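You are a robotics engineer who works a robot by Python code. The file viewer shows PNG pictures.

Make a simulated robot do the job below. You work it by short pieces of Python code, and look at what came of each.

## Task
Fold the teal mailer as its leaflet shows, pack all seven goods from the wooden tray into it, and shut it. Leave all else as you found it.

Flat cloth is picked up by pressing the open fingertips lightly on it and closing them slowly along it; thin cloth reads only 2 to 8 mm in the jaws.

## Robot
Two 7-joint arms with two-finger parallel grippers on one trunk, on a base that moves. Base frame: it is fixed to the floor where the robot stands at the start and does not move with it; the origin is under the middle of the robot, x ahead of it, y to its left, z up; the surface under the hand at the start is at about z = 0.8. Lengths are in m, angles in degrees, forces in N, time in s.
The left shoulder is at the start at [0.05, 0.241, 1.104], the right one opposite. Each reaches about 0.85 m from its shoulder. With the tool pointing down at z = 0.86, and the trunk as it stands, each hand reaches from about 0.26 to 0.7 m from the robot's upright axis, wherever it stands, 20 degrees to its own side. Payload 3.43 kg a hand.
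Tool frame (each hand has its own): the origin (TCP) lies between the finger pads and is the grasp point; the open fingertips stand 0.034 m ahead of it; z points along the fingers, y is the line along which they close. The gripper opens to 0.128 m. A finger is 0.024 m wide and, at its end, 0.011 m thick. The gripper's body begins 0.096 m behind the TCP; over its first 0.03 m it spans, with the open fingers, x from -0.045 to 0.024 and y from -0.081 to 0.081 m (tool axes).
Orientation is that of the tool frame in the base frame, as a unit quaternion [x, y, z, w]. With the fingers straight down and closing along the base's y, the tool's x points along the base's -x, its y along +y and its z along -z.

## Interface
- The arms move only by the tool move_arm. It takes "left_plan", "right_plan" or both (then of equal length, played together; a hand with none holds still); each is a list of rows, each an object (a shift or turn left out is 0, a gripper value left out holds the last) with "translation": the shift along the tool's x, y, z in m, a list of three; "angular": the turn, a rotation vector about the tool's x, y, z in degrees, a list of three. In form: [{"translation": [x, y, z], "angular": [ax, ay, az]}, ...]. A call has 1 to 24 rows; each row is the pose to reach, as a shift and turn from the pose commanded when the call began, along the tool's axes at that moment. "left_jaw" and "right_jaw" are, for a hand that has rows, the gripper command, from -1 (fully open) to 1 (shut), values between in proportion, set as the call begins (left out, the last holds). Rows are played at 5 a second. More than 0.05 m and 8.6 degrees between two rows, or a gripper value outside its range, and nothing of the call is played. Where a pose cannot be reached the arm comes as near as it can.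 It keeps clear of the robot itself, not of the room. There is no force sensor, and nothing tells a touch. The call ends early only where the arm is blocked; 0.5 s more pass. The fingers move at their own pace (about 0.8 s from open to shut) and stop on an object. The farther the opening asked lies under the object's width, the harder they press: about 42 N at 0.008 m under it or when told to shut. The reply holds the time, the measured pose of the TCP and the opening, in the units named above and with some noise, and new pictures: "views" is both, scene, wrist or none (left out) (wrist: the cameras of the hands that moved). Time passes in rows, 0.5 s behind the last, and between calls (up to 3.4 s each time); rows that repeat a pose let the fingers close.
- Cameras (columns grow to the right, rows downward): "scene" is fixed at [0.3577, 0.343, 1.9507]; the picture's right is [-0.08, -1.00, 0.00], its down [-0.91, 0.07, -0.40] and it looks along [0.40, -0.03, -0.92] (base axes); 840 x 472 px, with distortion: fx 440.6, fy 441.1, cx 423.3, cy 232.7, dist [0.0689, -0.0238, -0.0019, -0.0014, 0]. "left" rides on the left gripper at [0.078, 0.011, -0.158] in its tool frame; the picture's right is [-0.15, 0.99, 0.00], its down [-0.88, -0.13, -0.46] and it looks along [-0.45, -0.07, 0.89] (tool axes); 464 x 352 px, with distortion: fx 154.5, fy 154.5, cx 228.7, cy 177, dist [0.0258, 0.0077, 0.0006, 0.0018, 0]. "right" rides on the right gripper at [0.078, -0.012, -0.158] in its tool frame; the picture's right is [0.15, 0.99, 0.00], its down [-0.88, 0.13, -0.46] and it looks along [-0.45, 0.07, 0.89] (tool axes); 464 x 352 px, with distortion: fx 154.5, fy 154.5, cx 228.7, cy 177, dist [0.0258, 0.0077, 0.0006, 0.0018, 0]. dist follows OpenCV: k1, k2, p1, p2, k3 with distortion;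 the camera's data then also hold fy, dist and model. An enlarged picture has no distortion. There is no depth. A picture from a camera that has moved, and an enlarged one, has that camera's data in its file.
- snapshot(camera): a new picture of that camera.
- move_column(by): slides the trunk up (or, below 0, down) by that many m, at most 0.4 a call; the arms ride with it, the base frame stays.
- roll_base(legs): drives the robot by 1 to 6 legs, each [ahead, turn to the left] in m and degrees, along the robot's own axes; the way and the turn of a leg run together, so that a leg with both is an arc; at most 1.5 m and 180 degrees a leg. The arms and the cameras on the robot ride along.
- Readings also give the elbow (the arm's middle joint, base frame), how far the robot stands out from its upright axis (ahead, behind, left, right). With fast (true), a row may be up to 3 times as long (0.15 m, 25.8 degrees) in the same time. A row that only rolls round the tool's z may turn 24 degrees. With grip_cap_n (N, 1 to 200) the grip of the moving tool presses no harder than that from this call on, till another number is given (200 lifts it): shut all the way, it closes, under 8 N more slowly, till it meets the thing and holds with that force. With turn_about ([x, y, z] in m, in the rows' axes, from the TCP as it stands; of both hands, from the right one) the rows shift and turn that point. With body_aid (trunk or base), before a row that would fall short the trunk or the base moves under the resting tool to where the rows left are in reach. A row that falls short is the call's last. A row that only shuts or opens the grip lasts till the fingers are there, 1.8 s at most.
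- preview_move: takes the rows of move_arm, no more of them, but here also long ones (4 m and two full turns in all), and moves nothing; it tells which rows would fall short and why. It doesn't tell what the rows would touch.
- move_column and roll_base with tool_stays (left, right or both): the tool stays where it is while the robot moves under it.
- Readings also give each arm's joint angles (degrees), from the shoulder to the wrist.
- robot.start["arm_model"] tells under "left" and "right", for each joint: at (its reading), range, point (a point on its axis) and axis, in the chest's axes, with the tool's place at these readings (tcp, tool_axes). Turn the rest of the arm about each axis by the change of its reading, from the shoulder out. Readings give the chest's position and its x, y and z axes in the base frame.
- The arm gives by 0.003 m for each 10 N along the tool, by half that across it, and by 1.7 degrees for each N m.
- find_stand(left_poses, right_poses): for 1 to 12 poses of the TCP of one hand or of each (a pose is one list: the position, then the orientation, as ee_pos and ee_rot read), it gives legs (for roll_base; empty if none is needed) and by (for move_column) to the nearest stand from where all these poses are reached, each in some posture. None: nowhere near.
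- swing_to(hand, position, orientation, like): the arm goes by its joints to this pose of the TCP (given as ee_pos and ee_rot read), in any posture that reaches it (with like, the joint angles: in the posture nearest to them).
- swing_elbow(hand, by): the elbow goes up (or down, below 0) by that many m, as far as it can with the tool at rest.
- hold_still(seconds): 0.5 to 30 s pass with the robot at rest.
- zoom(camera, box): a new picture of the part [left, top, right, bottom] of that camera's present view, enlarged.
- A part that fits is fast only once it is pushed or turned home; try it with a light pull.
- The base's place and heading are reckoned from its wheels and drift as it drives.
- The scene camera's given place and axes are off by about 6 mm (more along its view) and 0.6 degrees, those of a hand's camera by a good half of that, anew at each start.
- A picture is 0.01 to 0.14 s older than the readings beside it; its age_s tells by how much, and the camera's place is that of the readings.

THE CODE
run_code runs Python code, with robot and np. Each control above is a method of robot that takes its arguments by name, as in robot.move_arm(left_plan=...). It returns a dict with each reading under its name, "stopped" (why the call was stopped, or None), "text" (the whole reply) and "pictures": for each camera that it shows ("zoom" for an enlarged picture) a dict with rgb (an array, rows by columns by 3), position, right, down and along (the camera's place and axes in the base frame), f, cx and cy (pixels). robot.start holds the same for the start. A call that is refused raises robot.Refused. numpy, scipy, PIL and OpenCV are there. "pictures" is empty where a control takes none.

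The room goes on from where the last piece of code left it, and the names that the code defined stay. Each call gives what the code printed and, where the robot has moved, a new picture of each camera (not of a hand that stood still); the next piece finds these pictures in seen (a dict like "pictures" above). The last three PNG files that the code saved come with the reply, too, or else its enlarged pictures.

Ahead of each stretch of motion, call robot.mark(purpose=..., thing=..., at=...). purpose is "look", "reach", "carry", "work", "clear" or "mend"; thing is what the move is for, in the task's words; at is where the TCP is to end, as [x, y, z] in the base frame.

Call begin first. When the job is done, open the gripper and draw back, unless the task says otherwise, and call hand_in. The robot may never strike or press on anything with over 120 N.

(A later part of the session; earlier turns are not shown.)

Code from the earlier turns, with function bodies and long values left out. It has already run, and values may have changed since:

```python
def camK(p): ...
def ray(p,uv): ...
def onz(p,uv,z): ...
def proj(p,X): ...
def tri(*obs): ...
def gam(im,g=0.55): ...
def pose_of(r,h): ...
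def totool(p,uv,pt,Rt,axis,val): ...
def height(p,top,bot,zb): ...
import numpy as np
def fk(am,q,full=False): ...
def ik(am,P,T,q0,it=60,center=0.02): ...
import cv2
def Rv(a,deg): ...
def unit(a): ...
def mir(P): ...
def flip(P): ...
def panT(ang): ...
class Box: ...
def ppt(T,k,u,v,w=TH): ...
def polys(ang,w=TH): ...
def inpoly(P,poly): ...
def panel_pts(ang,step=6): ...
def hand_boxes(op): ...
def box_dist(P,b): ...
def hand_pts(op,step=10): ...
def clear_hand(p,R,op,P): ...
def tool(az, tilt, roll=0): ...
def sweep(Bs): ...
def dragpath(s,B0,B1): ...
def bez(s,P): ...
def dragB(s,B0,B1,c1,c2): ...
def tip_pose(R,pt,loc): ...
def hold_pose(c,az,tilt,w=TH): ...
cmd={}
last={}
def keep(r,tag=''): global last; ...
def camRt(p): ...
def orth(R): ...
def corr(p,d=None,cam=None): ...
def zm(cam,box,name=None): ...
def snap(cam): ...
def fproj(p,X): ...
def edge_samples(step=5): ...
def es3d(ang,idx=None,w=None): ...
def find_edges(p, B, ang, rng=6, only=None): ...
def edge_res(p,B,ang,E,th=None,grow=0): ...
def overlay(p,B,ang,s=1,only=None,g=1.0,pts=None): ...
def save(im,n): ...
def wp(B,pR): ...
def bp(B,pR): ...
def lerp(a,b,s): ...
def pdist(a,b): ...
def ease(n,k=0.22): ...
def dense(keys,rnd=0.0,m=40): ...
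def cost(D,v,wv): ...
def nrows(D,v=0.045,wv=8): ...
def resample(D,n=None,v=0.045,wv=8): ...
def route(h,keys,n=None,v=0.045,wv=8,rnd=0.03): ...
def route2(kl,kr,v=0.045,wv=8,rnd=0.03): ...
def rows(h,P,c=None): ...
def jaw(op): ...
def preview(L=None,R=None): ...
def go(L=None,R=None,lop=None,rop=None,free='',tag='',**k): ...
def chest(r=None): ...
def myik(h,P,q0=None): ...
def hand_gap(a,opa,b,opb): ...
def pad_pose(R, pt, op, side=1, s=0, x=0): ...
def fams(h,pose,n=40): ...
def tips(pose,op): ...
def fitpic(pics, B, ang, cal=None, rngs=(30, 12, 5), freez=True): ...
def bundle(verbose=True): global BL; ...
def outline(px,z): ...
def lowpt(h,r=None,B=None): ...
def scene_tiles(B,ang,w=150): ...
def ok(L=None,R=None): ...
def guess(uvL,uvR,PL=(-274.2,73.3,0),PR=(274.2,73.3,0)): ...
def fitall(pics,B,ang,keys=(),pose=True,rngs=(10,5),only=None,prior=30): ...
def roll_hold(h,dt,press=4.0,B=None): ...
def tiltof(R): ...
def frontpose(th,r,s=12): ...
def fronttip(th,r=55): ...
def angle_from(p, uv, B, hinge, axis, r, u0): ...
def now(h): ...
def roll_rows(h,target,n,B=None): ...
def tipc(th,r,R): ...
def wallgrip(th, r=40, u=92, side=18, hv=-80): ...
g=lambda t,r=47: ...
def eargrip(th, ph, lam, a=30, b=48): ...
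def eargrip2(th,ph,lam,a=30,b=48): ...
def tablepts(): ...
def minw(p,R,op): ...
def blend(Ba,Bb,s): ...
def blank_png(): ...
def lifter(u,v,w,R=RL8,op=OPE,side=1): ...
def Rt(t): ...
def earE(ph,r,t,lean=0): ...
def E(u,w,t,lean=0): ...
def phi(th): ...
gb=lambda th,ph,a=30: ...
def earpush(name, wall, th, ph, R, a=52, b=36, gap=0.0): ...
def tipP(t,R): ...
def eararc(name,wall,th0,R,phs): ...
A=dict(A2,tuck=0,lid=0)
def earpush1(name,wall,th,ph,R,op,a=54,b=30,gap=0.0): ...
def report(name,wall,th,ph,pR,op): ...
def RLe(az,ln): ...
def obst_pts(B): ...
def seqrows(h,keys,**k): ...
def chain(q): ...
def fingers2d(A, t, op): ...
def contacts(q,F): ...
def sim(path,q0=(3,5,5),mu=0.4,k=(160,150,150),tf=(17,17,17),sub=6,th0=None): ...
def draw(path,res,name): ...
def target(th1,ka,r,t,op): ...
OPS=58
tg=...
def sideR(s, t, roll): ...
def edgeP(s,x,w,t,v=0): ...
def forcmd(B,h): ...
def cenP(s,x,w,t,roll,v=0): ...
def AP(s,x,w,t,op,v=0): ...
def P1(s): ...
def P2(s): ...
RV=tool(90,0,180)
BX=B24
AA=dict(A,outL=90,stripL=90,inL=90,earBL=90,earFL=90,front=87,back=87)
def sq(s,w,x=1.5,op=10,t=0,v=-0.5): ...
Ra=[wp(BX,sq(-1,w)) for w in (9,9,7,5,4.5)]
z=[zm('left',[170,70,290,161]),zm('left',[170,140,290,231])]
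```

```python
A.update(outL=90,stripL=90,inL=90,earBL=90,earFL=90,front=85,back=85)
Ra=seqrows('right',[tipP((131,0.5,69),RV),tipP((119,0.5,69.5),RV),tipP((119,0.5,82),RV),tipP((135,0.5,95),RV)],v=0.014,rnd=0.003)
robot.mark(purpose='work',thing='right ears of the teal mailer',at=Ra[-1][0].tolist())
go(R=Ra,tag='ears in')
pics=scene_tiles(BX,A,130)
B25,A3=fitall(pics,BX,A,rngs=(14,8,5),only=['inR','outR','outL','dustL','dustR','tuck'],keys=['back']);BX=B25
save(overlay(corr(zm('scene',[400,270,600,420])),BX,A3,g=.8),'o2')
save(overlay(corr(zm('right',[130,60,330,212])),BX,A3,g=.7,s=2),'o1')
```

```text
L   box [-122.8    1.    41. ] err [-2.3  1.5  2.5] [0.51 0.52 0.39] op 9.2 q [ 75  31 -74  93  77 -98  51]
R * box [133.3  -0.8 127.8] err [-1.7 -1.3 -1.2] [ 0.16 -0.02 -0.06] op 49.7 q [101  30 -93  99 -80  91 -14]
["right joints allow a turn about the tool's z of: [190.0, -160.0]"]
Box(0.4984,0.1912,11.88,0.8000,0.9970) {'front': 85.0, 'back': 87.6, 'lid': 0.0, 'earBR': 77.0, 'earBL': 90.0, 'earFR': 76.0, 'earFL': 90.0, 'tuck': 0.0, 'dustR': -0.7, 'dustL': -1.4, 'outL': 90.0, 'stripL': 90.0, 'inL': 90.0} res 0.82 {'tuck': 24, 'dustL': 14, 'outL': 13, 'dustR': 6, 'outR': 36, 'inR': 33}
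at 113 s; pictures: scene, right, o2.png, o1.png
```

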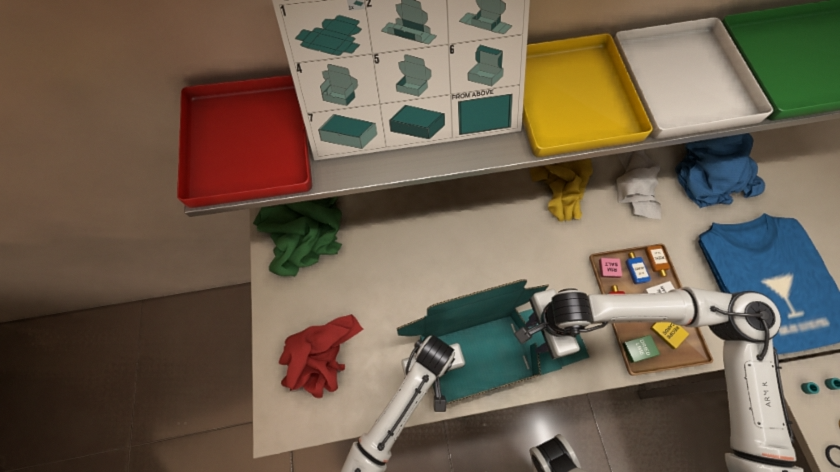

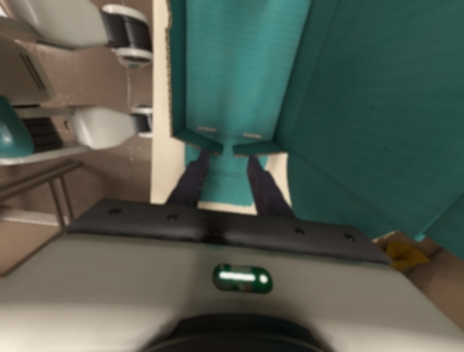

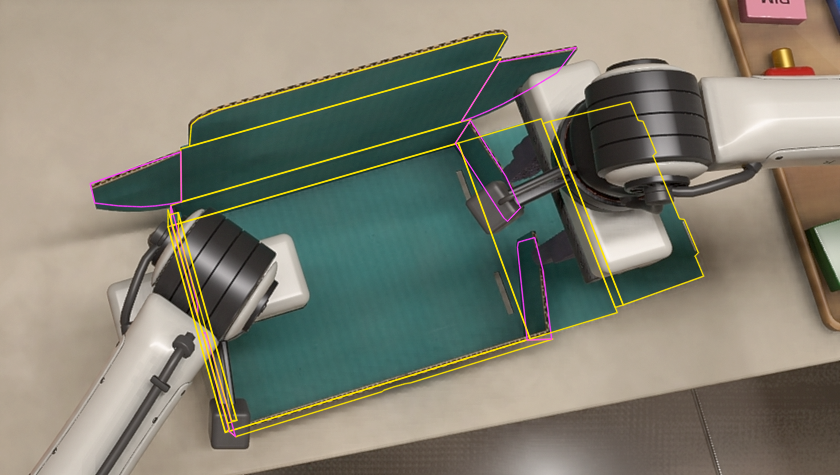

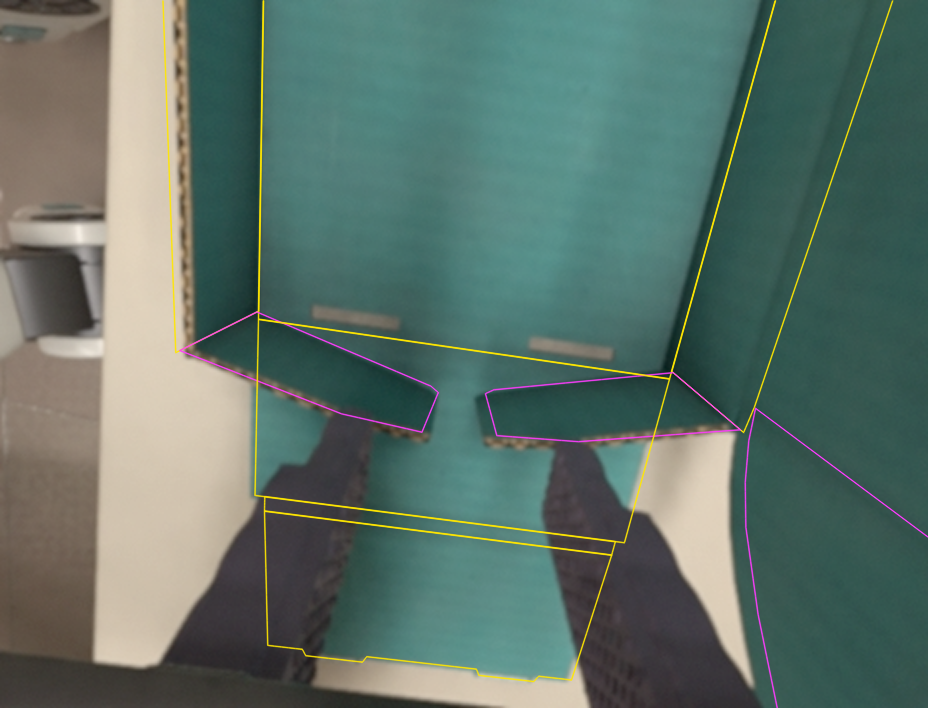

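```python
cmd['right']=lerp(cmd['right'],pose_of(last,'right'),0.5)
A.update(front=88,back=88,earBR=75,earFR=75)
R20=tool(90,20,180)
k=[tipP((156,0.5,85),tool(90,8,180)),tipP((156,0.5,36),R20),tipP((74,0.5,34),R20)]
Ra=seqrows('right',k,v=0.025,wv=6,rnd=0.012)
pp=panel_pts(dict(A,earBR=165,earFR=165));print(len(Ra),{n:clear_hand(*k[-1],107,pp[n]) for n in('earBR','earFR','back','front','lid','dustR')},hand_gap(pose_of(last,'left'),10,Ra[-1],107))
pp=panel_pts(A);print([clear_hand(*bp(BX,l),107,np.vstack([pp[n] for n in('earBR','earFR','back','front','lid','dustR')]))[0] for l in Ra])
if ok(None,Ra):
    robot.mark(purpose='work',thing='right ears of the teal mailer',at=Ra[-1][0].tolist())
    go(R=Ra,rop=107,tag='crease R ears')
    q=fproj(corr(snap('right')),BX.w([[-116,-42,3],[-116,42,3]]));print(q)
    z=[zm('right',[u-38,max(0,v-28),u+38,max(0,v-28)+57]) for u,v in q]
    save(np.hstack([gam(p['rgb'],.6) for p in z]),'o1')
```

```text
8 {'earBR': (0.9, 'f+0'), 'earFR': (2.1, 'f-0'), 'back': (12.5, 'f+1'), 'front': (13.5, 'f-1'), 'lid': (12.6, 'f+1'), 'dustR': (13.6, 'f+1')} (95.3, 'body2')
[15.3, 15.0, 14.2, 14.1, -4.7, -3.5, 12.4, 12.5]
L   box [-122.1    2.    40.8] err [-2.3  1.5  2.3] [0.4  0.53 0.39] op 9.2 q [ 75  31 -74  93  77 -98  51]
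R * box [85.3  1.1 64.3] err [-0.3  0.6 -1.6] [-0.08 -0.34 -0.  ] op 106.5 q [ 89  36 -93 103 -85  68 -17]
["right joints allow a turn about the tool's z of: [190.0, -150.0]"]
[[215.6309   7.1446]
 [278.7102  20.3259]]
at 115 s; pictures: scene, right, o1.png
```

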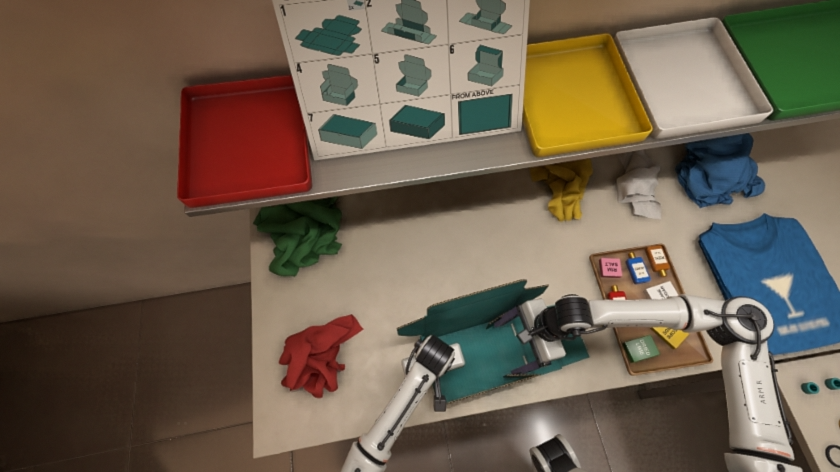

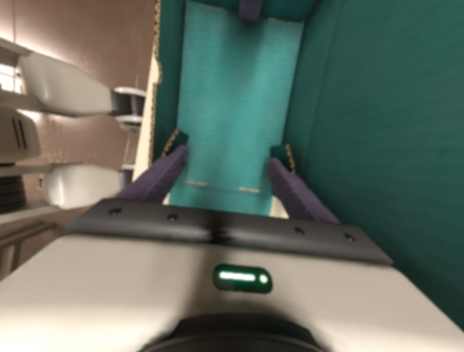

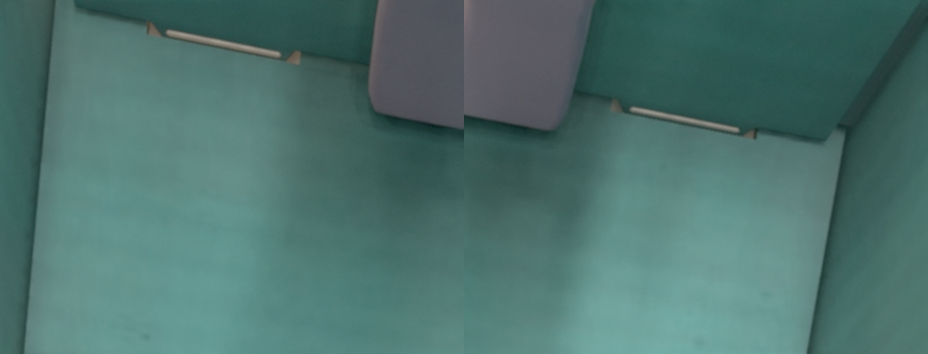

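```python
def onplane(p,uv,B,ax,val):
    o,v=ray(p,uv);o=B.b(o);v=B.R.T@v;return o+v*(val-o[ax])/v[ax]
zt=[zm('right',[194,0,240,22]),zm('right',[256,8,302,30])]
print(zt[0]['rgb'].shape,zt[0]['f'])
big=[cv2.resize(gam(p['rgb'],.6),None,fx=2,fy=2,interpolation=cv2.INTER_CUBIC) for p in zt]
save(np.vstack(big),'o1')
p=corr(z[0])
for n,uv in [('slot near edge',(150,36)),('slot near edge2',(298,65))]: print(n,onplane(p,uv,BX,2,3))
for n,uv in [('wall bottom',(150,21)),('wall bottom2',(300,50)),('stripe',(222,44)),('tab seen to',(222,52)),('corner',(76,6))]: print(n,onplane(p,uv,BX,0,-117.5))
```

```text
(354, 464, 3) 1607.9
slot near edge [-114.0737  -58.9799    3.    ]
slot near edge2 [-114.2977  -27.0877    3.    ]
wall bottom [-117.5     -59.4669    2.2145]
wall bottom2 [-117.5     -27.0769    2.6301]
stripe [-117.5     -44.0767    0.2548]
tab seen to [-117.5     -44.1525   -1.684 ]
corner [-117.5     -75.2032    2.1741]
at 115 s; pictures: o1.png
```

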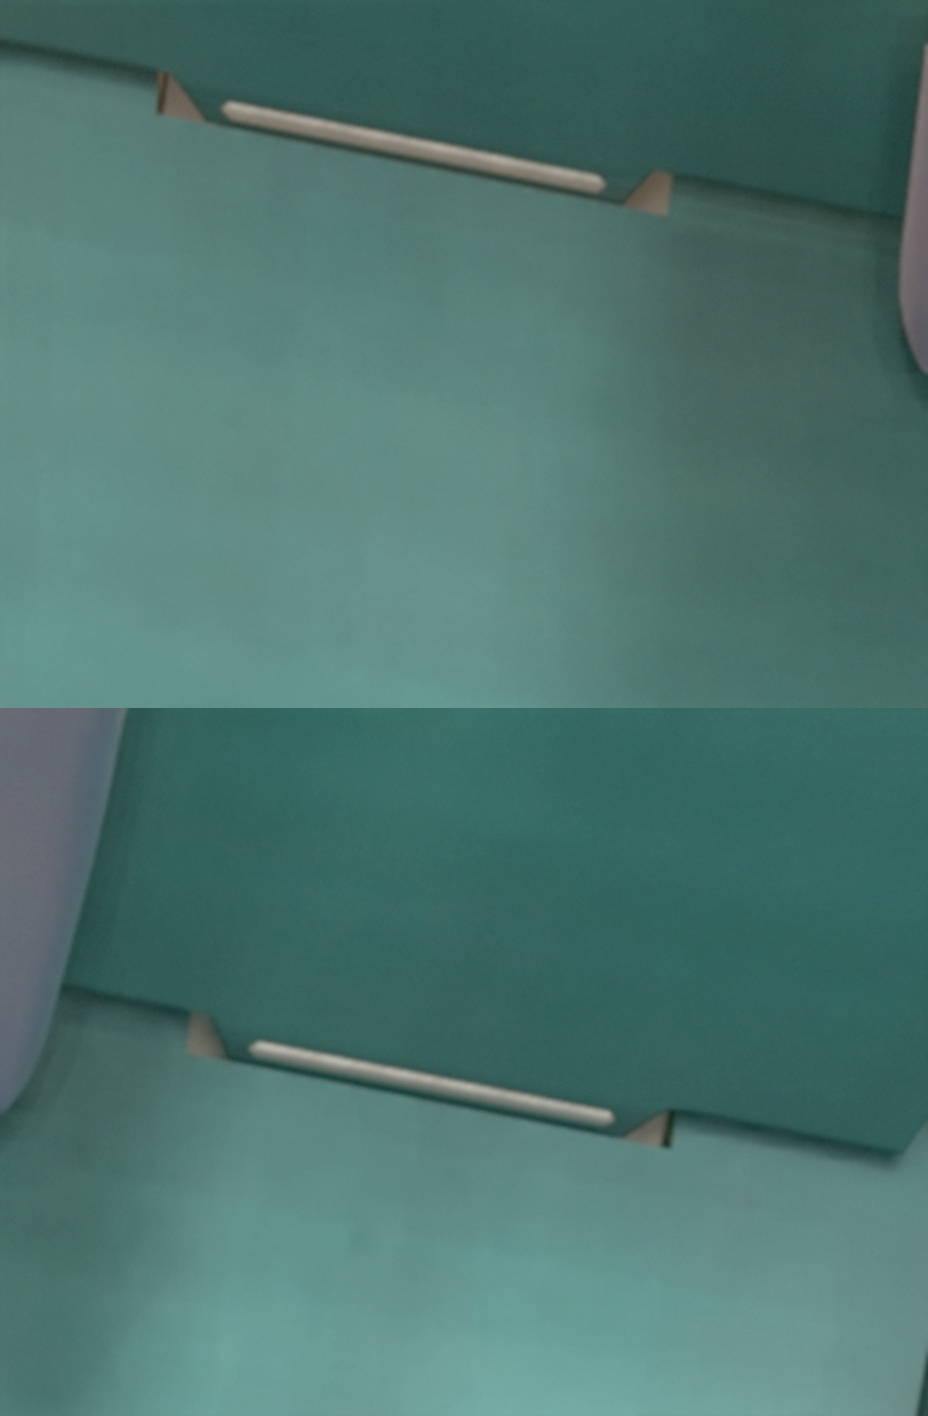

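```python
Ra=seqrows('right',[tipP((160,0.5,36),tool(90,12,180))],v=0.035)
robot.mark(purpose='reach',thing='right side wall of the teal mailer',at=wp(BX,edgeP(1,157,0,1.5))[0].tolist())
go(R=Ra,free='r',tag='outR')
Rb=seqrows('right',[edgeP(1,148,28,3),edgeP(1,157,4,1.5)],rnd=0.02)+[wp(BX,edgeP(1,157,-1.2,1.5))]
OP=obst_pts(BX);print([clear_hand(*bp(BX,l),0,OP)[0] for l in Rb])
if ok(None,Rb):
    go(R=Rb,rop=0,tag='pre sideR');print(lowpt('right'))
    z=[zm('right',[175,105,295,196]),zm('right',[110,0,350,182]),zm('right',[130,20,240,150]),zm('right',[250,20,360,170])]
    Br,_=fitall(z,BX,A,rngs=(16,6),only=['inR','outR']);Bc,dz=forcmd(Br,'right');print(BX.b(Br.w([274.2,0,0])),BX.b(Bc.w([274.2,0,0])))
    save(np.hstack([overlay(corr(p),Br,A,g=.7,pts=tips(now('right'),0)) for p in z[:2]]),'o1')
    save(overlay(corr(zm('scene',[480,290,620,400])),BX,dict(A,earBR=87,earFR=87)),'o2')
```

```text
L   box [-122.1    2.1   40.8] err [-2.2  1.6  2.3] [0.4  0.53 0.39] op 9.2 q [ 75  31 -74  93  77 -98  51]
R * box [168.5   2.2  67.3] err [ 1.5  1.6 -1.9] [-0.14  0.01 -0.03] op 106.6 q [ 92  45 -94 107 -85  76 -21]
["right joints allow a turn about the tool's z of: [190.0, -150.0]"]
[160.5, 116.6, 72.3, 56.2, 56.1]
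L   box [-122.1    2.1   40.8] err [-2.2  1.6  2.3] [0.4  0.53 0.39] op 9.2 q [ 75  31 -74  93  77 -98  51]
R * box [292.1  -1.2  35.7] err [-1.8 -1.2  3.2] [0.26 0.18 0.13] op 0.1 q [ 90  58 -97 110 -91  82 -30]
["right joints allow a turn about the tool's z of: [200.0, -140.0]"]
[[279.0291  -1.1128   1.9735]
 [303.0918  -1.0538   1.266 ]
 [279.0289  -1.0125   1.9739]
 [303.0916  -0.9535   1.2664]]
Box(0.4969,0.1899,12.16,0.8000,0.9970) {'front': 88.0, 'back': 88.0, 'lid': 0.0, 'earBR': 75.0, 'earBL': 90.0, 'earFR': 75.0, 'earFL': 90.0, 'tuck': 0.0, 'dustR': -0.7, 'dustL': -1.4, 'outL': 90.0, 'stripL': 90.0, 'inL': 90.0} res 1.14 {'inR': 101, 'outR': 36}
cmd-now [ 0.8  0.2 -2. ]
[275.1313  -0.3825   0.    ] [275.9401  -0.2086   0.    ]
at 117 s; pictures: scene, right, o1.png, o2.png
```

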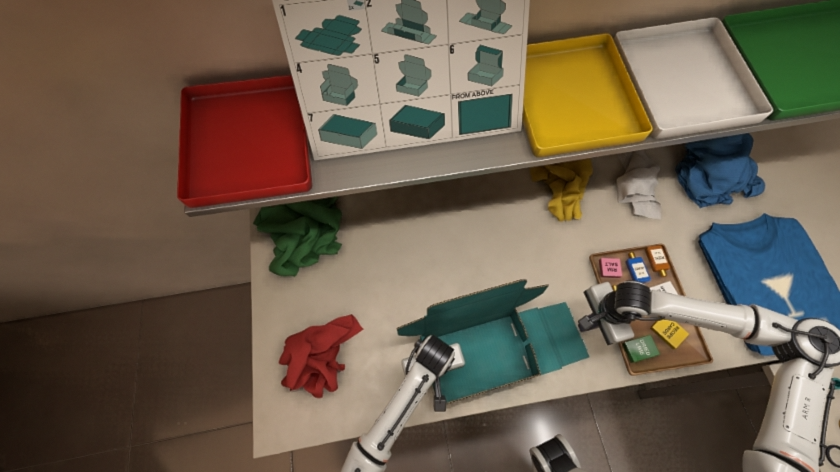

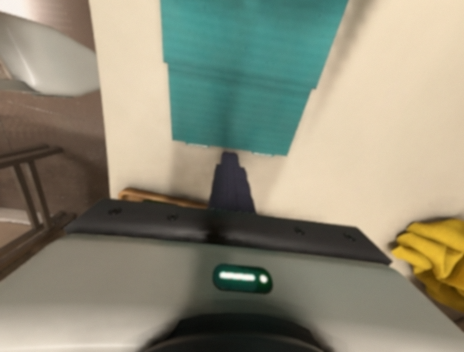

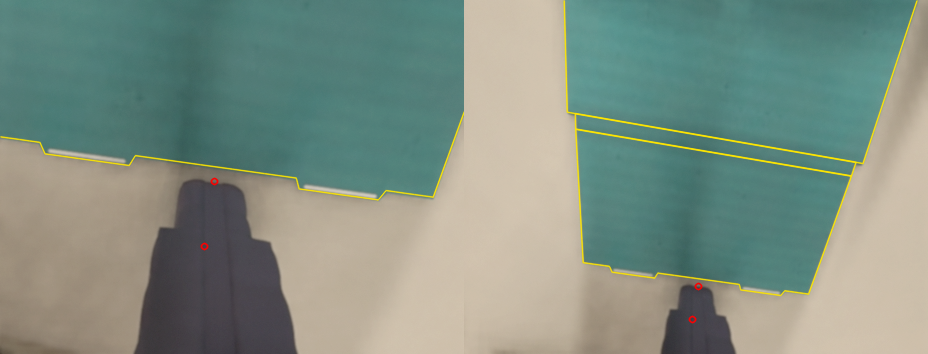

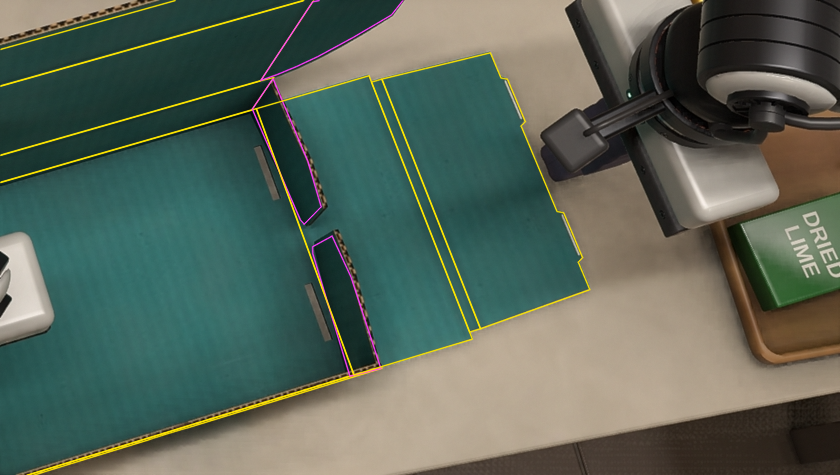

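```python
A.update(earBR=85,earFR=85)
Rn=[wp(Bc,edgeP(1,x,w,t)) for x,w,t in [(152,0,1.5),(148.4,0,1.5),(148.1,2,1.5),(147.6,10,1.5),(146,20,1.5),(143.3,29,1.5),(139.8,37,1.5),(150,38,2),(157,24,3),(155,9,3)]]
robot.mark(purpose='work',thing='right side wall of the teal mailer',at=Rn[-1][0].tolist())
go(R=Rn,free='r',tag='nudgeR')
z=[zm('right',[175,105,295,196]),zm('right',[110,0,350,182]),zm('right',[130,20,240,150]),zm('right',[250,20,360,170]),zm('right',[160,100,240,160]),zm('right',[240,110,320,170])]
Br,Ar=fitall(z,Br,A,keys=['inR','outR'],rngs=(20,10,5),only=['inR','outR']);print(ppt(panT(Ar),'inR',274.2,0,0))
save(np.hstack([overlay(corr(p),Br,Ar,g=.8) for p in z[:2]]),'o1')
```

```text
L   box [-122.     2.1   40.7] err [-2.1  1.6  2.2] [0.4  0.53 0.39] op 9.2 q [ 75  31 -75  93  77 -98  51]
R * box [295.1   2.1  40.8] err [ 0.6  2.2 -1.5] [-0.01 -0.07  0.02] op 0.1 q [ 91  60 -96 110 -90  82 -32]
["right joints allow a turn about the tool's z of: [200.0, -140.0]"]
Box(0.4964,0.1906,12.06,0.8000,0.9970) {'front': 88.0, 'back': 88.0, 'lid': 0.0, 'earBR': 85.0, 'earBL': 90.0, 'earFR': 85.0, 'earFL': 90.0, 'tuck': 0.0, 'dustR': -0.7, 'dustL': -1.4, 'outL': 90.0, 'stripL': 90.0, 'inL': 90.0, 'inR': 1.3, 'outR': -0.8} res 0.28 {'inR': 150, 'outR': 39}
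[274.2028   0.      -0.4912]
at 120 s; pictures: scene, right, o1.png
```

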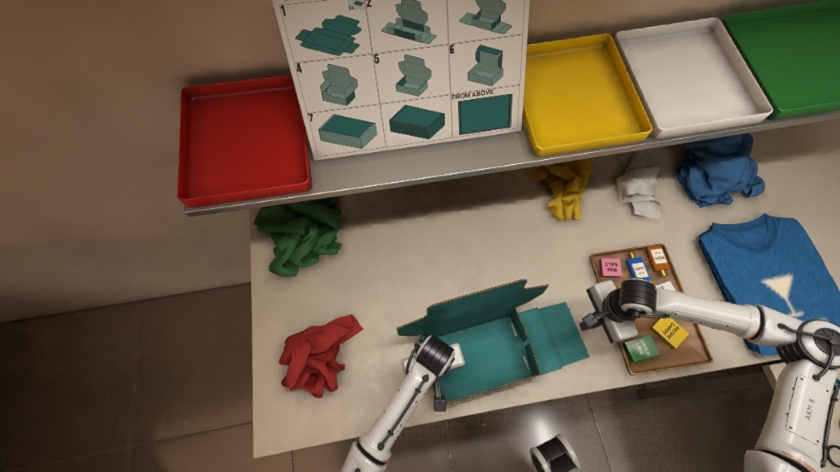

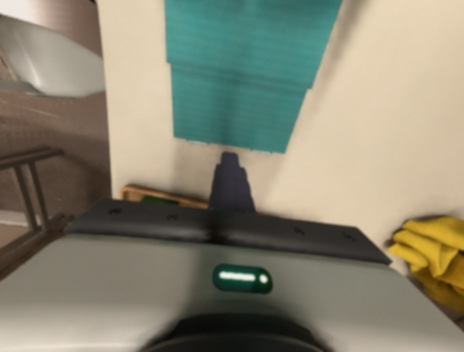

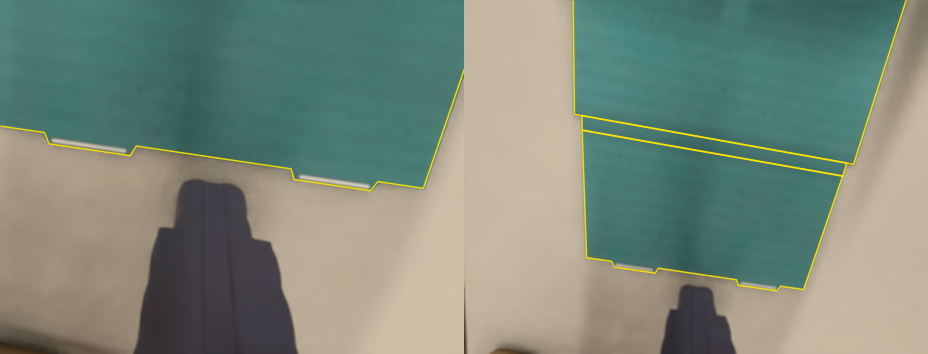

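```python
def about(pR,c,axis,deg):
    Q=Rv(axis,deg);c=np.array(c,float);return (Q@(pR[0]-c)+c,Q@pR[1])
L0=bp(BX,cmd['left']);L0=(L0[0]+[0,0,2.0],L0[1])
Lt=[wp(BX,about(L0,(-125.5,0,0),(0,-1,0),d)) for d in (0,0,2.5,5)]
Rn=[wp(Bc,edgeP(1,x,w,t)) for x,w,t in [(156,8,6),(157,8,10),(157,8,14),(157,8,16)]]
robot.mark(purpose='mend',thing='right side wall of the teal mailer',at=Lt[-1][0].tolist())
go(Lt,Rn,lop=0,grip_cap_n=200,tag='tip box')
z=[zm('right',[150,80,320,209]),zm('right',[110,0,350,182])]
def tipped(B,d): 
    class TB(Box):
        def w(s,P): return Box.w(s,(np.array(P,float)-[-125.5,0,0])@Rv((0,-1,0),d).T+[-125.5,0,0])
    return TB(B.x,B.y,B.hd,B.z,B.sc)
save(np.hstack([overlay(corr(p),tipped(Br,3.5),dict(A,outR=-2),g=.8) for p in z]),'o1')
```

```text
L * box [-123.4    1.6   41.5] err [-0.   1.1  0.7] [0.42 1.38 0.18] op 8.6 q [ 74  34 -72  93  79 -96  49]
R * box [302.9   0.6  37.6] err [-0.7  0.7  0.2] [0.02 0.11 0.14] op 0.1 q [ 86  68 -93 109 -82  72 -44]
["left joints allow a turn about the tool's z of: [220.0, -130.0]", "right joints allow a turn about the tool's z of: [210.0, -120.0]"]
at 121 s; pictures: scene, right, left, o1.png
```

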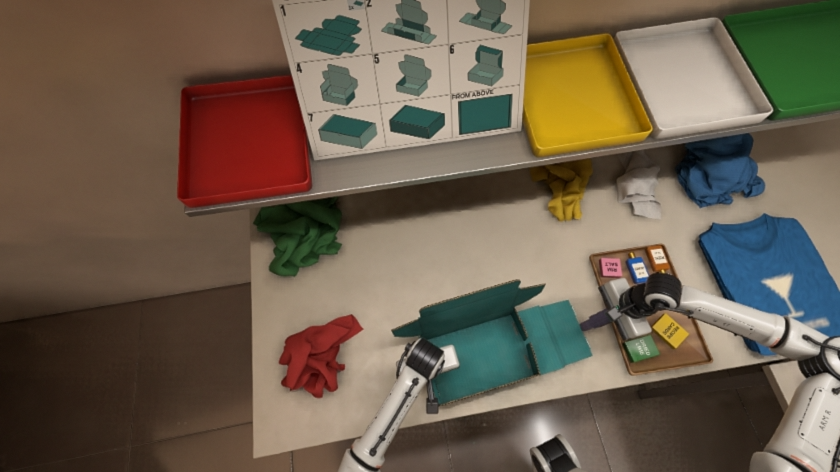

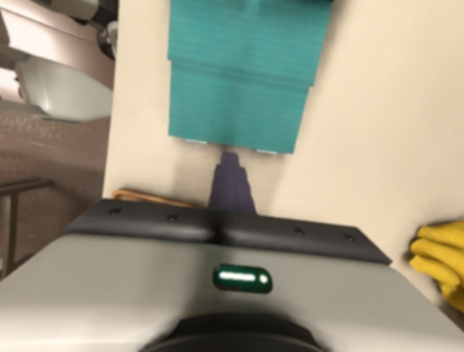

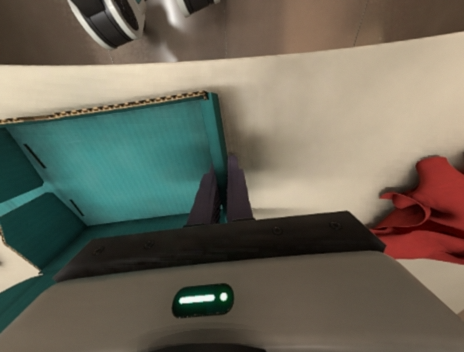

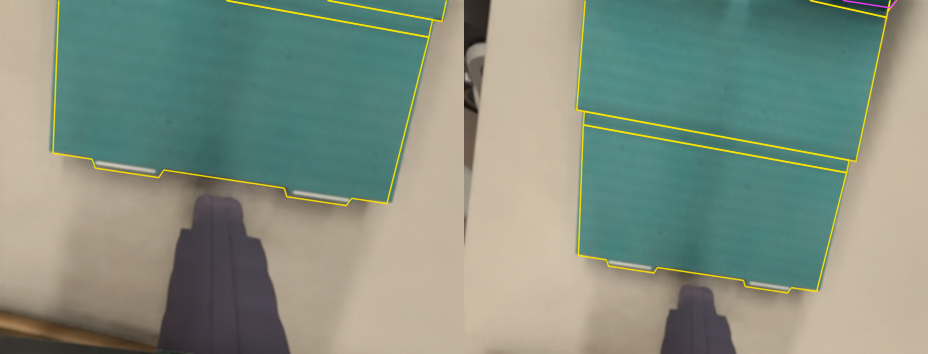

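```python
import os
print(A); print(BX,Br,Bc); print('L0',L0)
for h in ('left','right'): print(h, np.round(BX.b(cmd[h][0]),1), np.round(BX.R.T@cmd[h][1],2), last[h+'_joint angles'])
print([ (np.round(k[0],1)) for k in P1(1)],[ (np.round(k[0],1)) for k in P2(1)], tg, OPS)
print([target(*x) for x in tg])
z=zm('scene',[330,220,630,400]); save(gam(z['rgb'],0.7),'o0')
pr=snap('right'); save(cv2.resize(gam(pr['rgb'],0.7),None,fx=2,fy=2),'o1')
pl=snap('left'); save(cv2.resize(gam(pl['rgb'],0.7),None,fx=2,fy=2),'o2')
```

```text
{'front': 88, 'back': 88, 'lid': 0, 'earBR': 85, 'earBL': 90, 'earFR': 85, 'earFL': 90, 'tuck': 0, 'dustR': np.float64(-0.6727769279906609), 'dustL': np.float64(-1.4256231248078584), 'outL': 90, 'stripL': 90, 'inL': 90}
Box(0.4984,0.1912,11.88,0.8000,0.9970) Box(0.4964,0.1906,12.06,0.8000,0.9970) Box(0.4973,0.1892,12.16,0.8000,0.9970)
L0 (array([-119.818 ,    0.5021,   40.5   ]), array([[-0.0037, -1.    ,  0.    ],
       [-1.    ,  0.0037,  0.    ],
       [ 0.    ,  0.    , -1.    ]]))
left [-123.4    0.5   40.8] [[-0.   -1.    0.09]
 [-1.    0.   -0.  ]
 [-0.   -0.09 -1.  ]] [73.5, 33.7, -72.5, 93.3, 78.9, -95.8, 48.9]
right [303.6  -0.1  37.4] [[-0.96 -0.   -0.28]
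 [-0.    1.   -0.  ]
 [ 0.28 -0.   -0.96]] [86.5, 68.4, -93.4, 109.2, -82.3, 72.3, -43.7]
[array([287.9,   0. ,  53.8]), array([276.8,   0. ,  71.3]), array([258.8,   0. ,  93.3]), array([234.8,   0. , 115.3]), array([197.3,   0. , 127.6])] [array([169.8,   0. , 126.5]), array([147.6,   0. , 119.1]), array([121.6,   0. , 113.2]), array([111.4,   0. , 101.6]), array([105.8,   0. ,  92.2]), array([103.3,   0. ,  84.2]), array([101.4,   0. ,  75.4])] [(22, 20, 52, 42, 1), (36, 28, 56, 42, 1), (50, 38, 58, 42, 20), (60, 48, 58, 40, 58), (68, 59, 57, 36, 58), (75, 71, 55, 31, 58), (81, 84, 53, 25, 58), (86, 97, 51, 18, 58), (89, 109, 51, 11, 58), (90, 120, 53, 5, 58), (90, 130, 58, 0, 58)] 58
[(np.float64(122.20154994824408), np.float64(58.175160650968806), 42, 1), (np.float64(98.40571292948044), np.float64(91.38032527728151), 42, 1), (np.float64(76.04970172503565), np.float64(101.09207006141935), 42, 20), (np.float64(73.67145922612532), np.float64(82.92826681383531), 40, 58), (np.float64(49.25029408822397), np.float64(81.97944741087389), 36, 58), (np.float64(30.950410522064722), np.float64(75.0366802521788), 31, 58), (np.float64(9.50746882530158), np.float64(70.15618534249961), 25, 58), (np.float64(4.492658619102208), np.float64(60.27761639326235), 18, 58), (np.float64(3.778258316361338), np.float64(53.33344256483777), 11, 58), (np.float64(5.240973343011817), np.float64(47.84400502631249), 5, 58), (np.float64(6.442347932720246), np.float64(41.44118948269595), 0, 58)]
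at 121 s; pictures: o0.png, o1.png, o2.png
```

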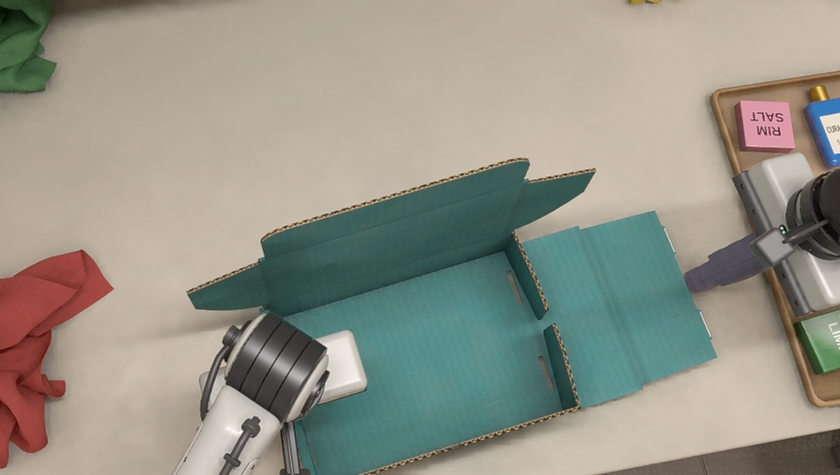

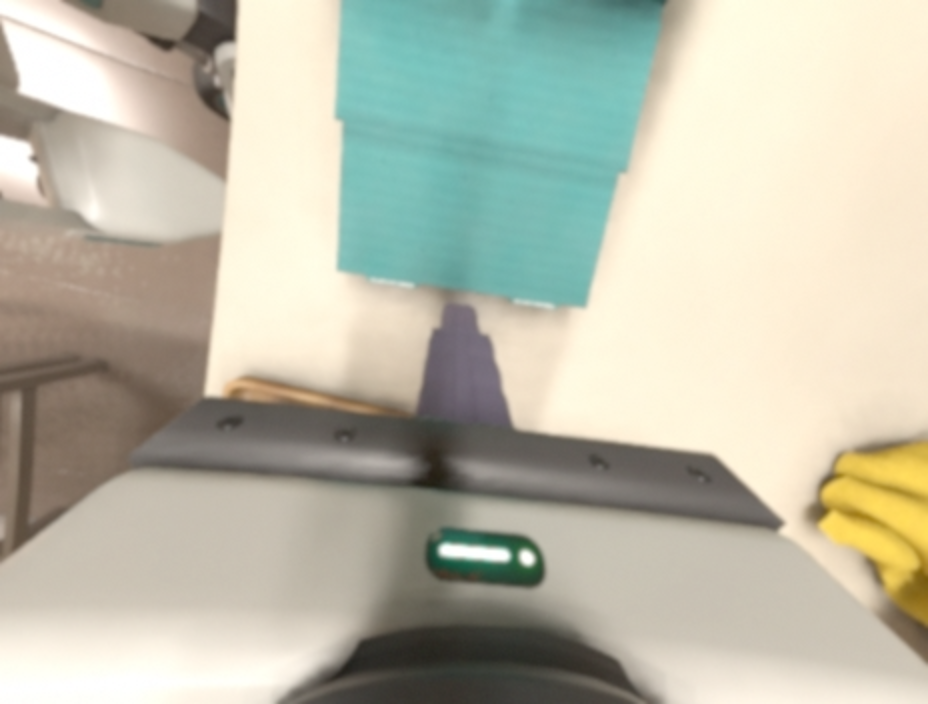

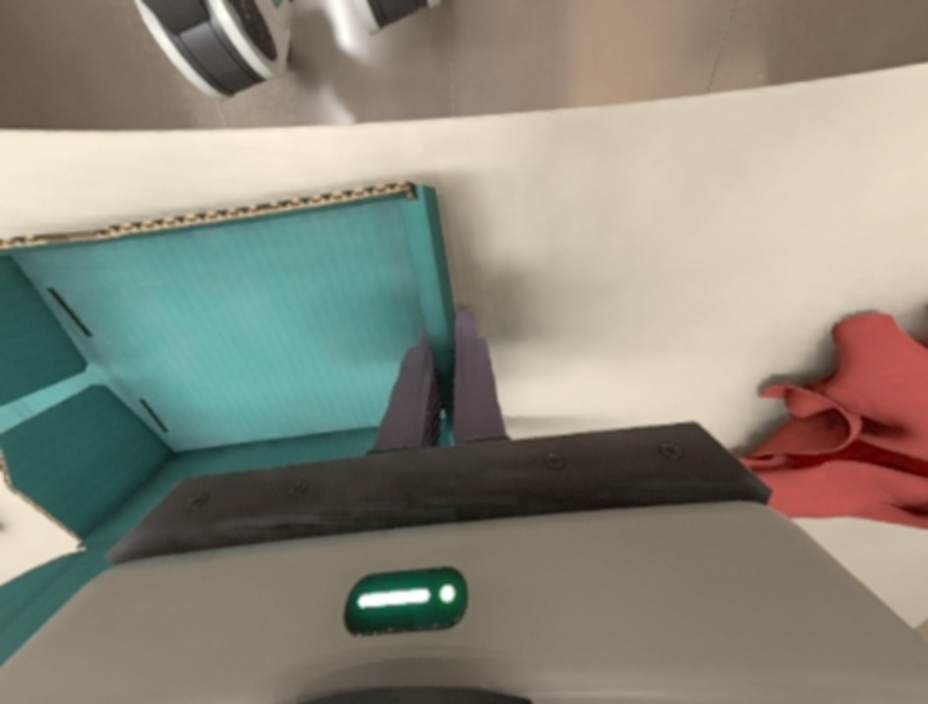

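```python
zs=zm('scene',[540,280,620,325+30]); save(gam(zs['rgb'],0.8),'o0')
zr=zm('right',[155,105,315,225]); save(gam(zr['rgb'],1.0),'o1')
print(zs['rgb'].shape,zr['rgb'].shape)
blank_png()
```

```text
(475, 840, 3) (354, 464, 3)
at 121 s; pictures: o0.png, o1.png, none.png
```

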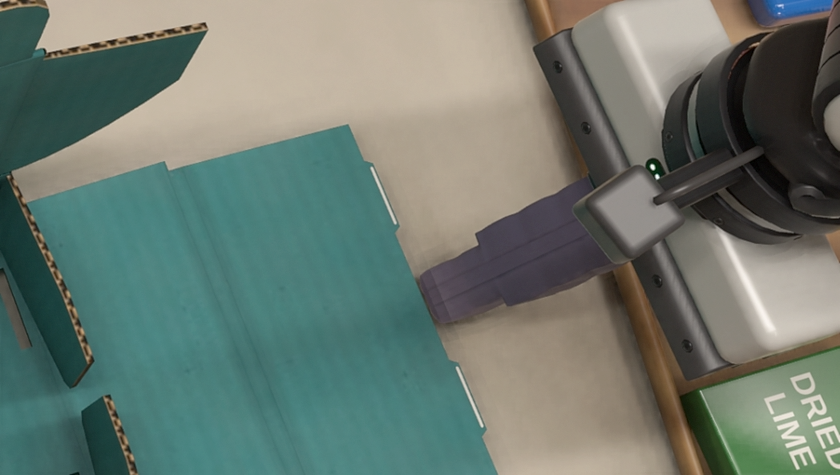

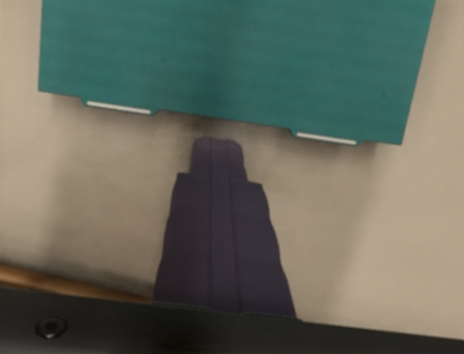

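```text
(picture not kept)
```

```python
X,res=tri((corr(zs),(348.5,125)),(corr(zr),(402,144)));print(BX.b(X),res, Br.b(X))
for w in (8,12,16,20,24):
    a=onplane(corr(zr),(39,91),Br,2,w);b=onplane(corr(zr),(402,144),Br,2,w);print(w,np.round(a,1),np.round(b,1),np.linalg.norm(a-b))
print(np.round(lowpt('right',B=Br),1))
print('now',np.round(Br.b(now('right')[0]),1), np.round(Br.b(cmd['right'][0]),1))
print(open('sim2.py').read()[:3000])
```

```text
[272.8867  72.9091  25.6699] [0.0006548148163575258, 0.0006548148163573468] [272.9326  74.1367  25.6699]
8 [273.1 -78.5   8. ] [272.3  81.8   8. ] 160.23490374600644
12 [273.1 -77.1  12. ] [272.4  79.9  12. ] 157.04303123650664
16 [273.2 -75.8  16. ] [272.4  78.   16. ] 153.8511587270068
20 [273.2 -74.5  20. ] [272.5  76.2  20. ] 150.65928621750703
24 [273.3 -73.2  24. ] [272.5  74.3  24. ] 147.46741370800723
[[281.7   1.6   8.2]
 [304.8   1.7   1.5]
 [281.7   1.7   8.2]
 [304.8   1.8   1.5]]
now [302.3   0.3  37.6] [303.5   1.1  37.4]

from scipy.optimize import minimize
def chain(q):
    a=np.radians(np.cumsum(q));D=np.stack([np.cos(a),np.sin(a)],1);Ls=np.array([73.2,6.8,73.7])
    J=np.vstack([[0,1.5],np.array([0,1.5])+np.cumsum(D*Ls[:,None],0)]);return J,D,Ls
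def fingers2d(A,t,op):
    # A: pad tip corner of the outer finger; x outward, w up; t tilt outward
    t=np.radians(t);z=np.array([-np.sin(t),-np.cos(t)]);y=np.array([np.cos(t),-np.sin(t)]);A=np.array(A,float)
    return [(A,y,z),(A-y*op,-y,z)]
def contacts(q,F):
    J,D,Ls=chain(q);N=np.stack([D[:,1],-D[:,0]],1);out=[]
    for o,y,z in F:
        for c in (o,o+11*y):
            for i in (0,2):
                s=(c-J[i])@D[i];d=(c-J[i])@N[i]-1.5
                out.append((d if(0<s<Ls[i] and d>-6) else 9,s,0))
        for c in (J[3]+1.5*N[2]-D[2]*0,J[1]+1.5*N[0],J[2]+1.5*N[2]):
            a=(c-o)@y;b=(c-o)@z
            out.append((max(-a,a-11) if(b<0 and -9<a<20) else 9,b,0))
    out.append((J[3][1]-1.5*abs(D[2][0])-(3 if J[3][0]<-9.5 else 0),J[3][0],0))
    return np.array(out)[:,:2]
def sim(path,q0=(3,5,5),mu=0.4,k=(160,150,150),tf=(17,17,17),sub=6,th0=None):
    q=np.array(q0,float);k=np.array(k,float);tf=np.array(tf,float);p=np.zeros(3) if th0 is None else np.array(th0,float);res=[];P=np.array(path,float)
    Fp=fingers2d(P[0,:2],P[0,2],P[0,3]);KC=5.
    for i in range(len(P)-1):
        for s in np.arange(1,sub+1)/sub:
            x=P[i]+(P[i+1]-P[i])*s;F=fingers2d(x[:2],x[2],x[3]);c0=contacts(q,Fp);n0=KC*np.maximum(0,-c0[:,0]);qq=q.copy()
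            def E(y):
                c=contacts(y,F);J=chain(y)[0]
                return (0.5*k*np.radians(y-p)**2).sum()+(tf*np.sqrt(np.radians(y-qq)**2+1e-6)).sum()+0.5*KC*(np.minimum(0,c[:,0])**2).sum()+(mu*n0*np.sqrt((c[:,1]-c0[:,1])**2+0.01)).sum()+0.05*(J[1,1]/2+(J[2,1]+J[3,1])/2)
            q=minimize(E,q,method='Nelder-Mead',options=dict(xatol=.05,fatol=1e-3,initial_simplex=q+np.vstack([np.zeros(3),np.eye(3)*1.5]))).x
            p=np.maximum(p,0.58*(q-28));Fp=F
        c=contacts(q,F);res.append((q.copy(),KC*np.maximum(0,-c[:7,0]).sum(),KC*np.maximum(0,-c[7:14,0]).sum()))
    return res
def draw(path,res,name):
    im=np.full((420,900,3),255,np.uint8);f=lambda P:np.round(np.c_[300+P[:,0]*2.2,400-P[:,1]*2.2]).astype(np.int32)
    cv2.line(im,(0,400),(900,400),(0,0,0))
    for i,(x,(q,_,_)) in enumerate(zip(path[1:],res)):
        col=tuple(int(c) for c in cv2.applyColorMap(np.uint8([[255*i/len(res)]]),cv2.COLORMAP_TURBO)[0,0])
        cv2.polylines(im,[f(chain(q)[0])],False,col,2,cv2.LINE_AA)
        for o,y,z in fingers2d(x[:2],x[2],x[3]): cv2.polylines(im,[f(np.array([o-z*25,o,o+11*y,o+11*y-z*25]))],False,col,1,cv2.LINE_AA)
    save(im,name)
at 121 s; pictures: none, as the robot has not moved
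```

```python
pp=panel_pts({**A,'outR':0})
lidP=np.vstack([pp[k] for k in ('lid','tuck','dustR','back','front')])
def shiftB(k,B=Bc): return wp(B,k)
keysR=[edgeP(1,148,9,21),edgeP(1,143.5,14,28),edgeP(1,140,21,33)]+P1(1)
D=dense([cmd['right']]+[wp(Bc,k) for k in keysR],0.008)
Rr=resample(D,None,0.02,8.3);print(len(Rr))
Lb=L0
for i,r in enumerate(Rr):
    b=bp(BX,r);tip=b[0]+b[1][:,2]*34
    print(i,np.round(tip,0),clear_hand(b[0],b[1],1,lidP),clear_hand(b[0],b[1],1,OP) if False else '',hand_gap(r,1,wp(BX,L0),9))
print(ok(None,Rr)); print(np.round(myik('right',Rr)[::3]).astype(int))
print(np.round(myik('right',Rr+[wp(Bc,k) for k in P2(1)])[-8:]).astype(int))
for k in P2(1): print(clear_hand(k[0],k[1],58,lidP),hand_gap(wp(BX,k),58,wp(BX,L0),9))
```

```text
16
0 [289.  -0.   5.] (96.1, 'cam')  (302.3, 'cam')
1 [284.  -0.   6.] (104.6, 'cam')  (312.4, 'cam')
2 [279.  -0.  10.] (120.4, 'cam')  (330.3, 'cam')
3 [272.  -0.  20.] (137.2, 'cam')  (331.0, 'f+0')
4 [267.  -0.  30.] (143.4, 'f+0')  (321.3, 'f+0')
5 [261.  -0.  38.] (136.4, 'f+0')  (313.4, 'f+0')
6 [256.  -0.  45.] (130.0, 'f+0')  (305.5, 'f+0')
7 [249.  -0.  54.] (123.5, 'f+0')  (296.7, 'f+0')
8 [243.  -0.  62.] (117.8, 'f+0')  (288.1, 'f+0')
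9 [235.  -0.  70.] (109.6, 'f+0')  (279.4, 'f+0')
10 [226.  -0.  78.] (99.2, 'f+0')  (269.6, 'f+0')
11 [217.  -0.  87.] (90.2, 'f+0')  (260.0, 'f+0')
12 [204.  -1.  93.] (81.8, 'f+0')  (247.1, 'f+0')
13 [191.  -1.  97.] (76.5, 'f+0')  (234.7, 'f+0')
14 [182.  -1. 100.] (74.4, 'f+0')  (226.1, 'f+0')
15 [177.  -1. 102.] (73.9, 'f+0')  (220.9, 'f+0')
True
[[  82   69  -89  109  -82   72  -45    0    0]
 [  69   75  -77  106  -67   64  -64    0    0]
 [  63   75  -69  105  -61   64  -91    0    0]
 [  62   73  -64  107  -64   66 -109    0    0]
 [  62   68  -59  109  -68   69 -125    0    0]
 [  64   63  -58  110  -72   71 -131    0    0]]
[[  64   63  -58  110  -72   71 -131    0    0]
 [  69   58  -62  111  -77   73 -124    0    0]
 [  74   52  -68  110  -82   75 -117    0    0]
 [  81   45  -75  108  -84   77 -111    0    0]
 [  87   40  -82  105  -86   79 -107    0    0]
 [  92   34  -89  102  -85   81 -105    0    0]
 [  95   29  -94   99  -84   83 -103    0    0]
 [  98   25  -99   96  -84   84 -102    0    0]]
(52.9, 'mot') (168.9, 'f+0')
(42.0, 'mot') (149.1, 'f+0')
(39.4, 'mot') (127.6, 'f+0')
(39.0, 'mot') (123.3, 'f+1')
(38.5, 'mot') (108.4, 'body')
(38.2, 'mot') (95.0, 'body')
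(37.9, 'mot') (84.5, 'body2')
at 121 s; pictures: scene
```

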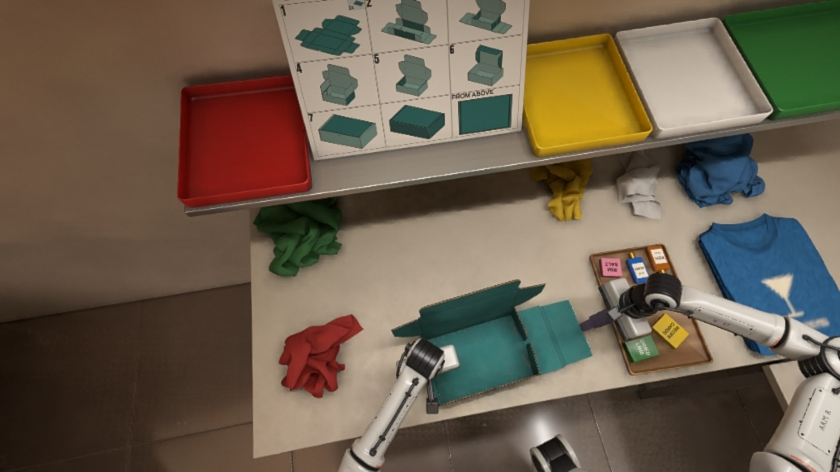

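```python
robot.mark(purpose='work',thing='right side wall of the mailer',at=[float(x) for x in wp(Bc,P1(1)[1])[0]])
k1=[edgeP(1,148,9,21),edgeP(1,143,14,28),edgeP(1,139,21,33)]+P1(1)[:2]
Rr=resample(dense([cmd['right']]+[wp(Bc,k) for k in k1],0.008),11,0.02,8.3)
L0p=(L0[0]+np.array([0,0,-1.0]),L0[1])
angs=[5,5,5,5,4.5,3.5,2.4,1.3,0.4,0,0]
Ll=[wp(BX,about(L0 if a>0 else L0p,(-125.5,0,0),(0,-1,0),a)) for a in angs]
print(pdist(Ll[0],cmd['left']))
for r in Rr:
    b=bp(Bc,r);print(np.round(b[0]+b[1]@np.array([12,0,34]),0),end=' ')
if ok(Ll,Rr): go(Ll,Rr,tag='wedgeR')
z=zm('scene',[400,240,640,375]); save(gam(z['rgb'],0.7),'o0')
```

```text
(np.float64(0.0), np.float64(0.0))
[278.   0.   8.] [272.   0.  10.] [268.   0.  13.] [264.   0.  19.] [261.  -1.  26.] [257.  -2.  34.] [255.  -3.  39.] [252.  -4.  44.] [249.  -5.  48.] [247.  -5.  51.] [246.  -6.  53.] L * box [-122.6    1.    40.6] err [-2.8  0.5  1.1] [ 0.39  0.42 -0.31] op 8.6 q [ 75  31 -74  93  77 -98  50]
R * box [277.8  -0.9  71.9] err [-0.7 -0.7  0.6] [ 0.18  0.02 -0.01] op 0.1 q [ 76  76 -85 106 -58  60 -93]
["left joints allow a turn about the tool's z of: [220.0, -120.0]", "right joints allow a turn about the tool's z of: [270.0, -80.0]"]
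at 124 s; pictures: scene, right, left, o0.png
```

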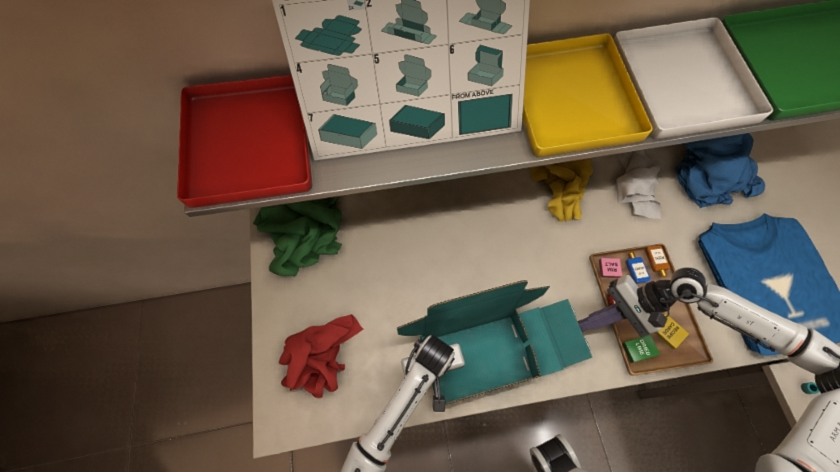

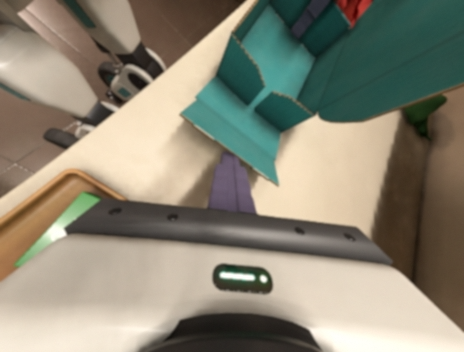

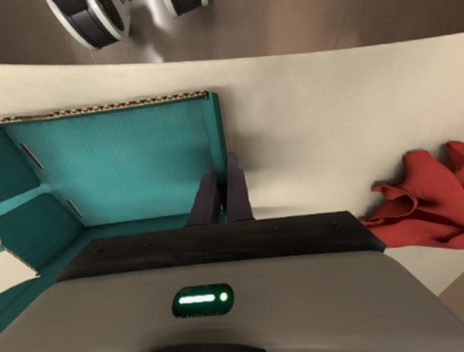

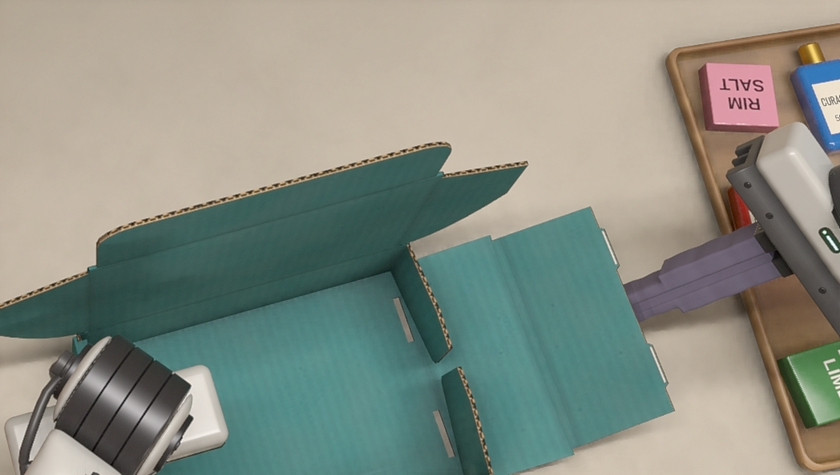

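```python
A.update(outR=8,stripR=8,inR=8)
pics=scene_tiles(BX,A)
Bn,An=fitall(pics,BX,A,keys=('front','back','lid','outR','stripR','inR'),pose=True)
zs=zm('scene',[490,280,610,390]); save(overlay(corr(zs),Bn,An,g=0.7),'o0')
zr=zm('right',[160,0,360,190]); save(overlay(corr(zr),Bn,An,s=2,g=1),'o1')
blank_png()
```

```text
Box(0.4963,0.1910,11.38,0.8000,0.9970) {'front': 93.3, 'back': 88.1, 'lid': -0.7, 'earBR': 85.0, 'earBL': 90.0, 'earFR': 85.0, 'earFL': 90.0, 'tuck': 0.0, 'dustR': -0.7, 'dustL': -1.4, 'outL': 90.0, 'stripL': 90.0, 'inL': 90.0, 'outR': 20.7, 'stripR': -17.5, 'inR': 35.8} res 0.38 {'lid': 3, 'tuck': 21, 'dustL': 18, 'earBR': 2, 'outR': 31, 'outL': 16, 'earFR': 2, 'dustR': 12, 'inR': 34, 'front': 2}
at 124 s; pictures: o0.png, o1.png, none.png
```

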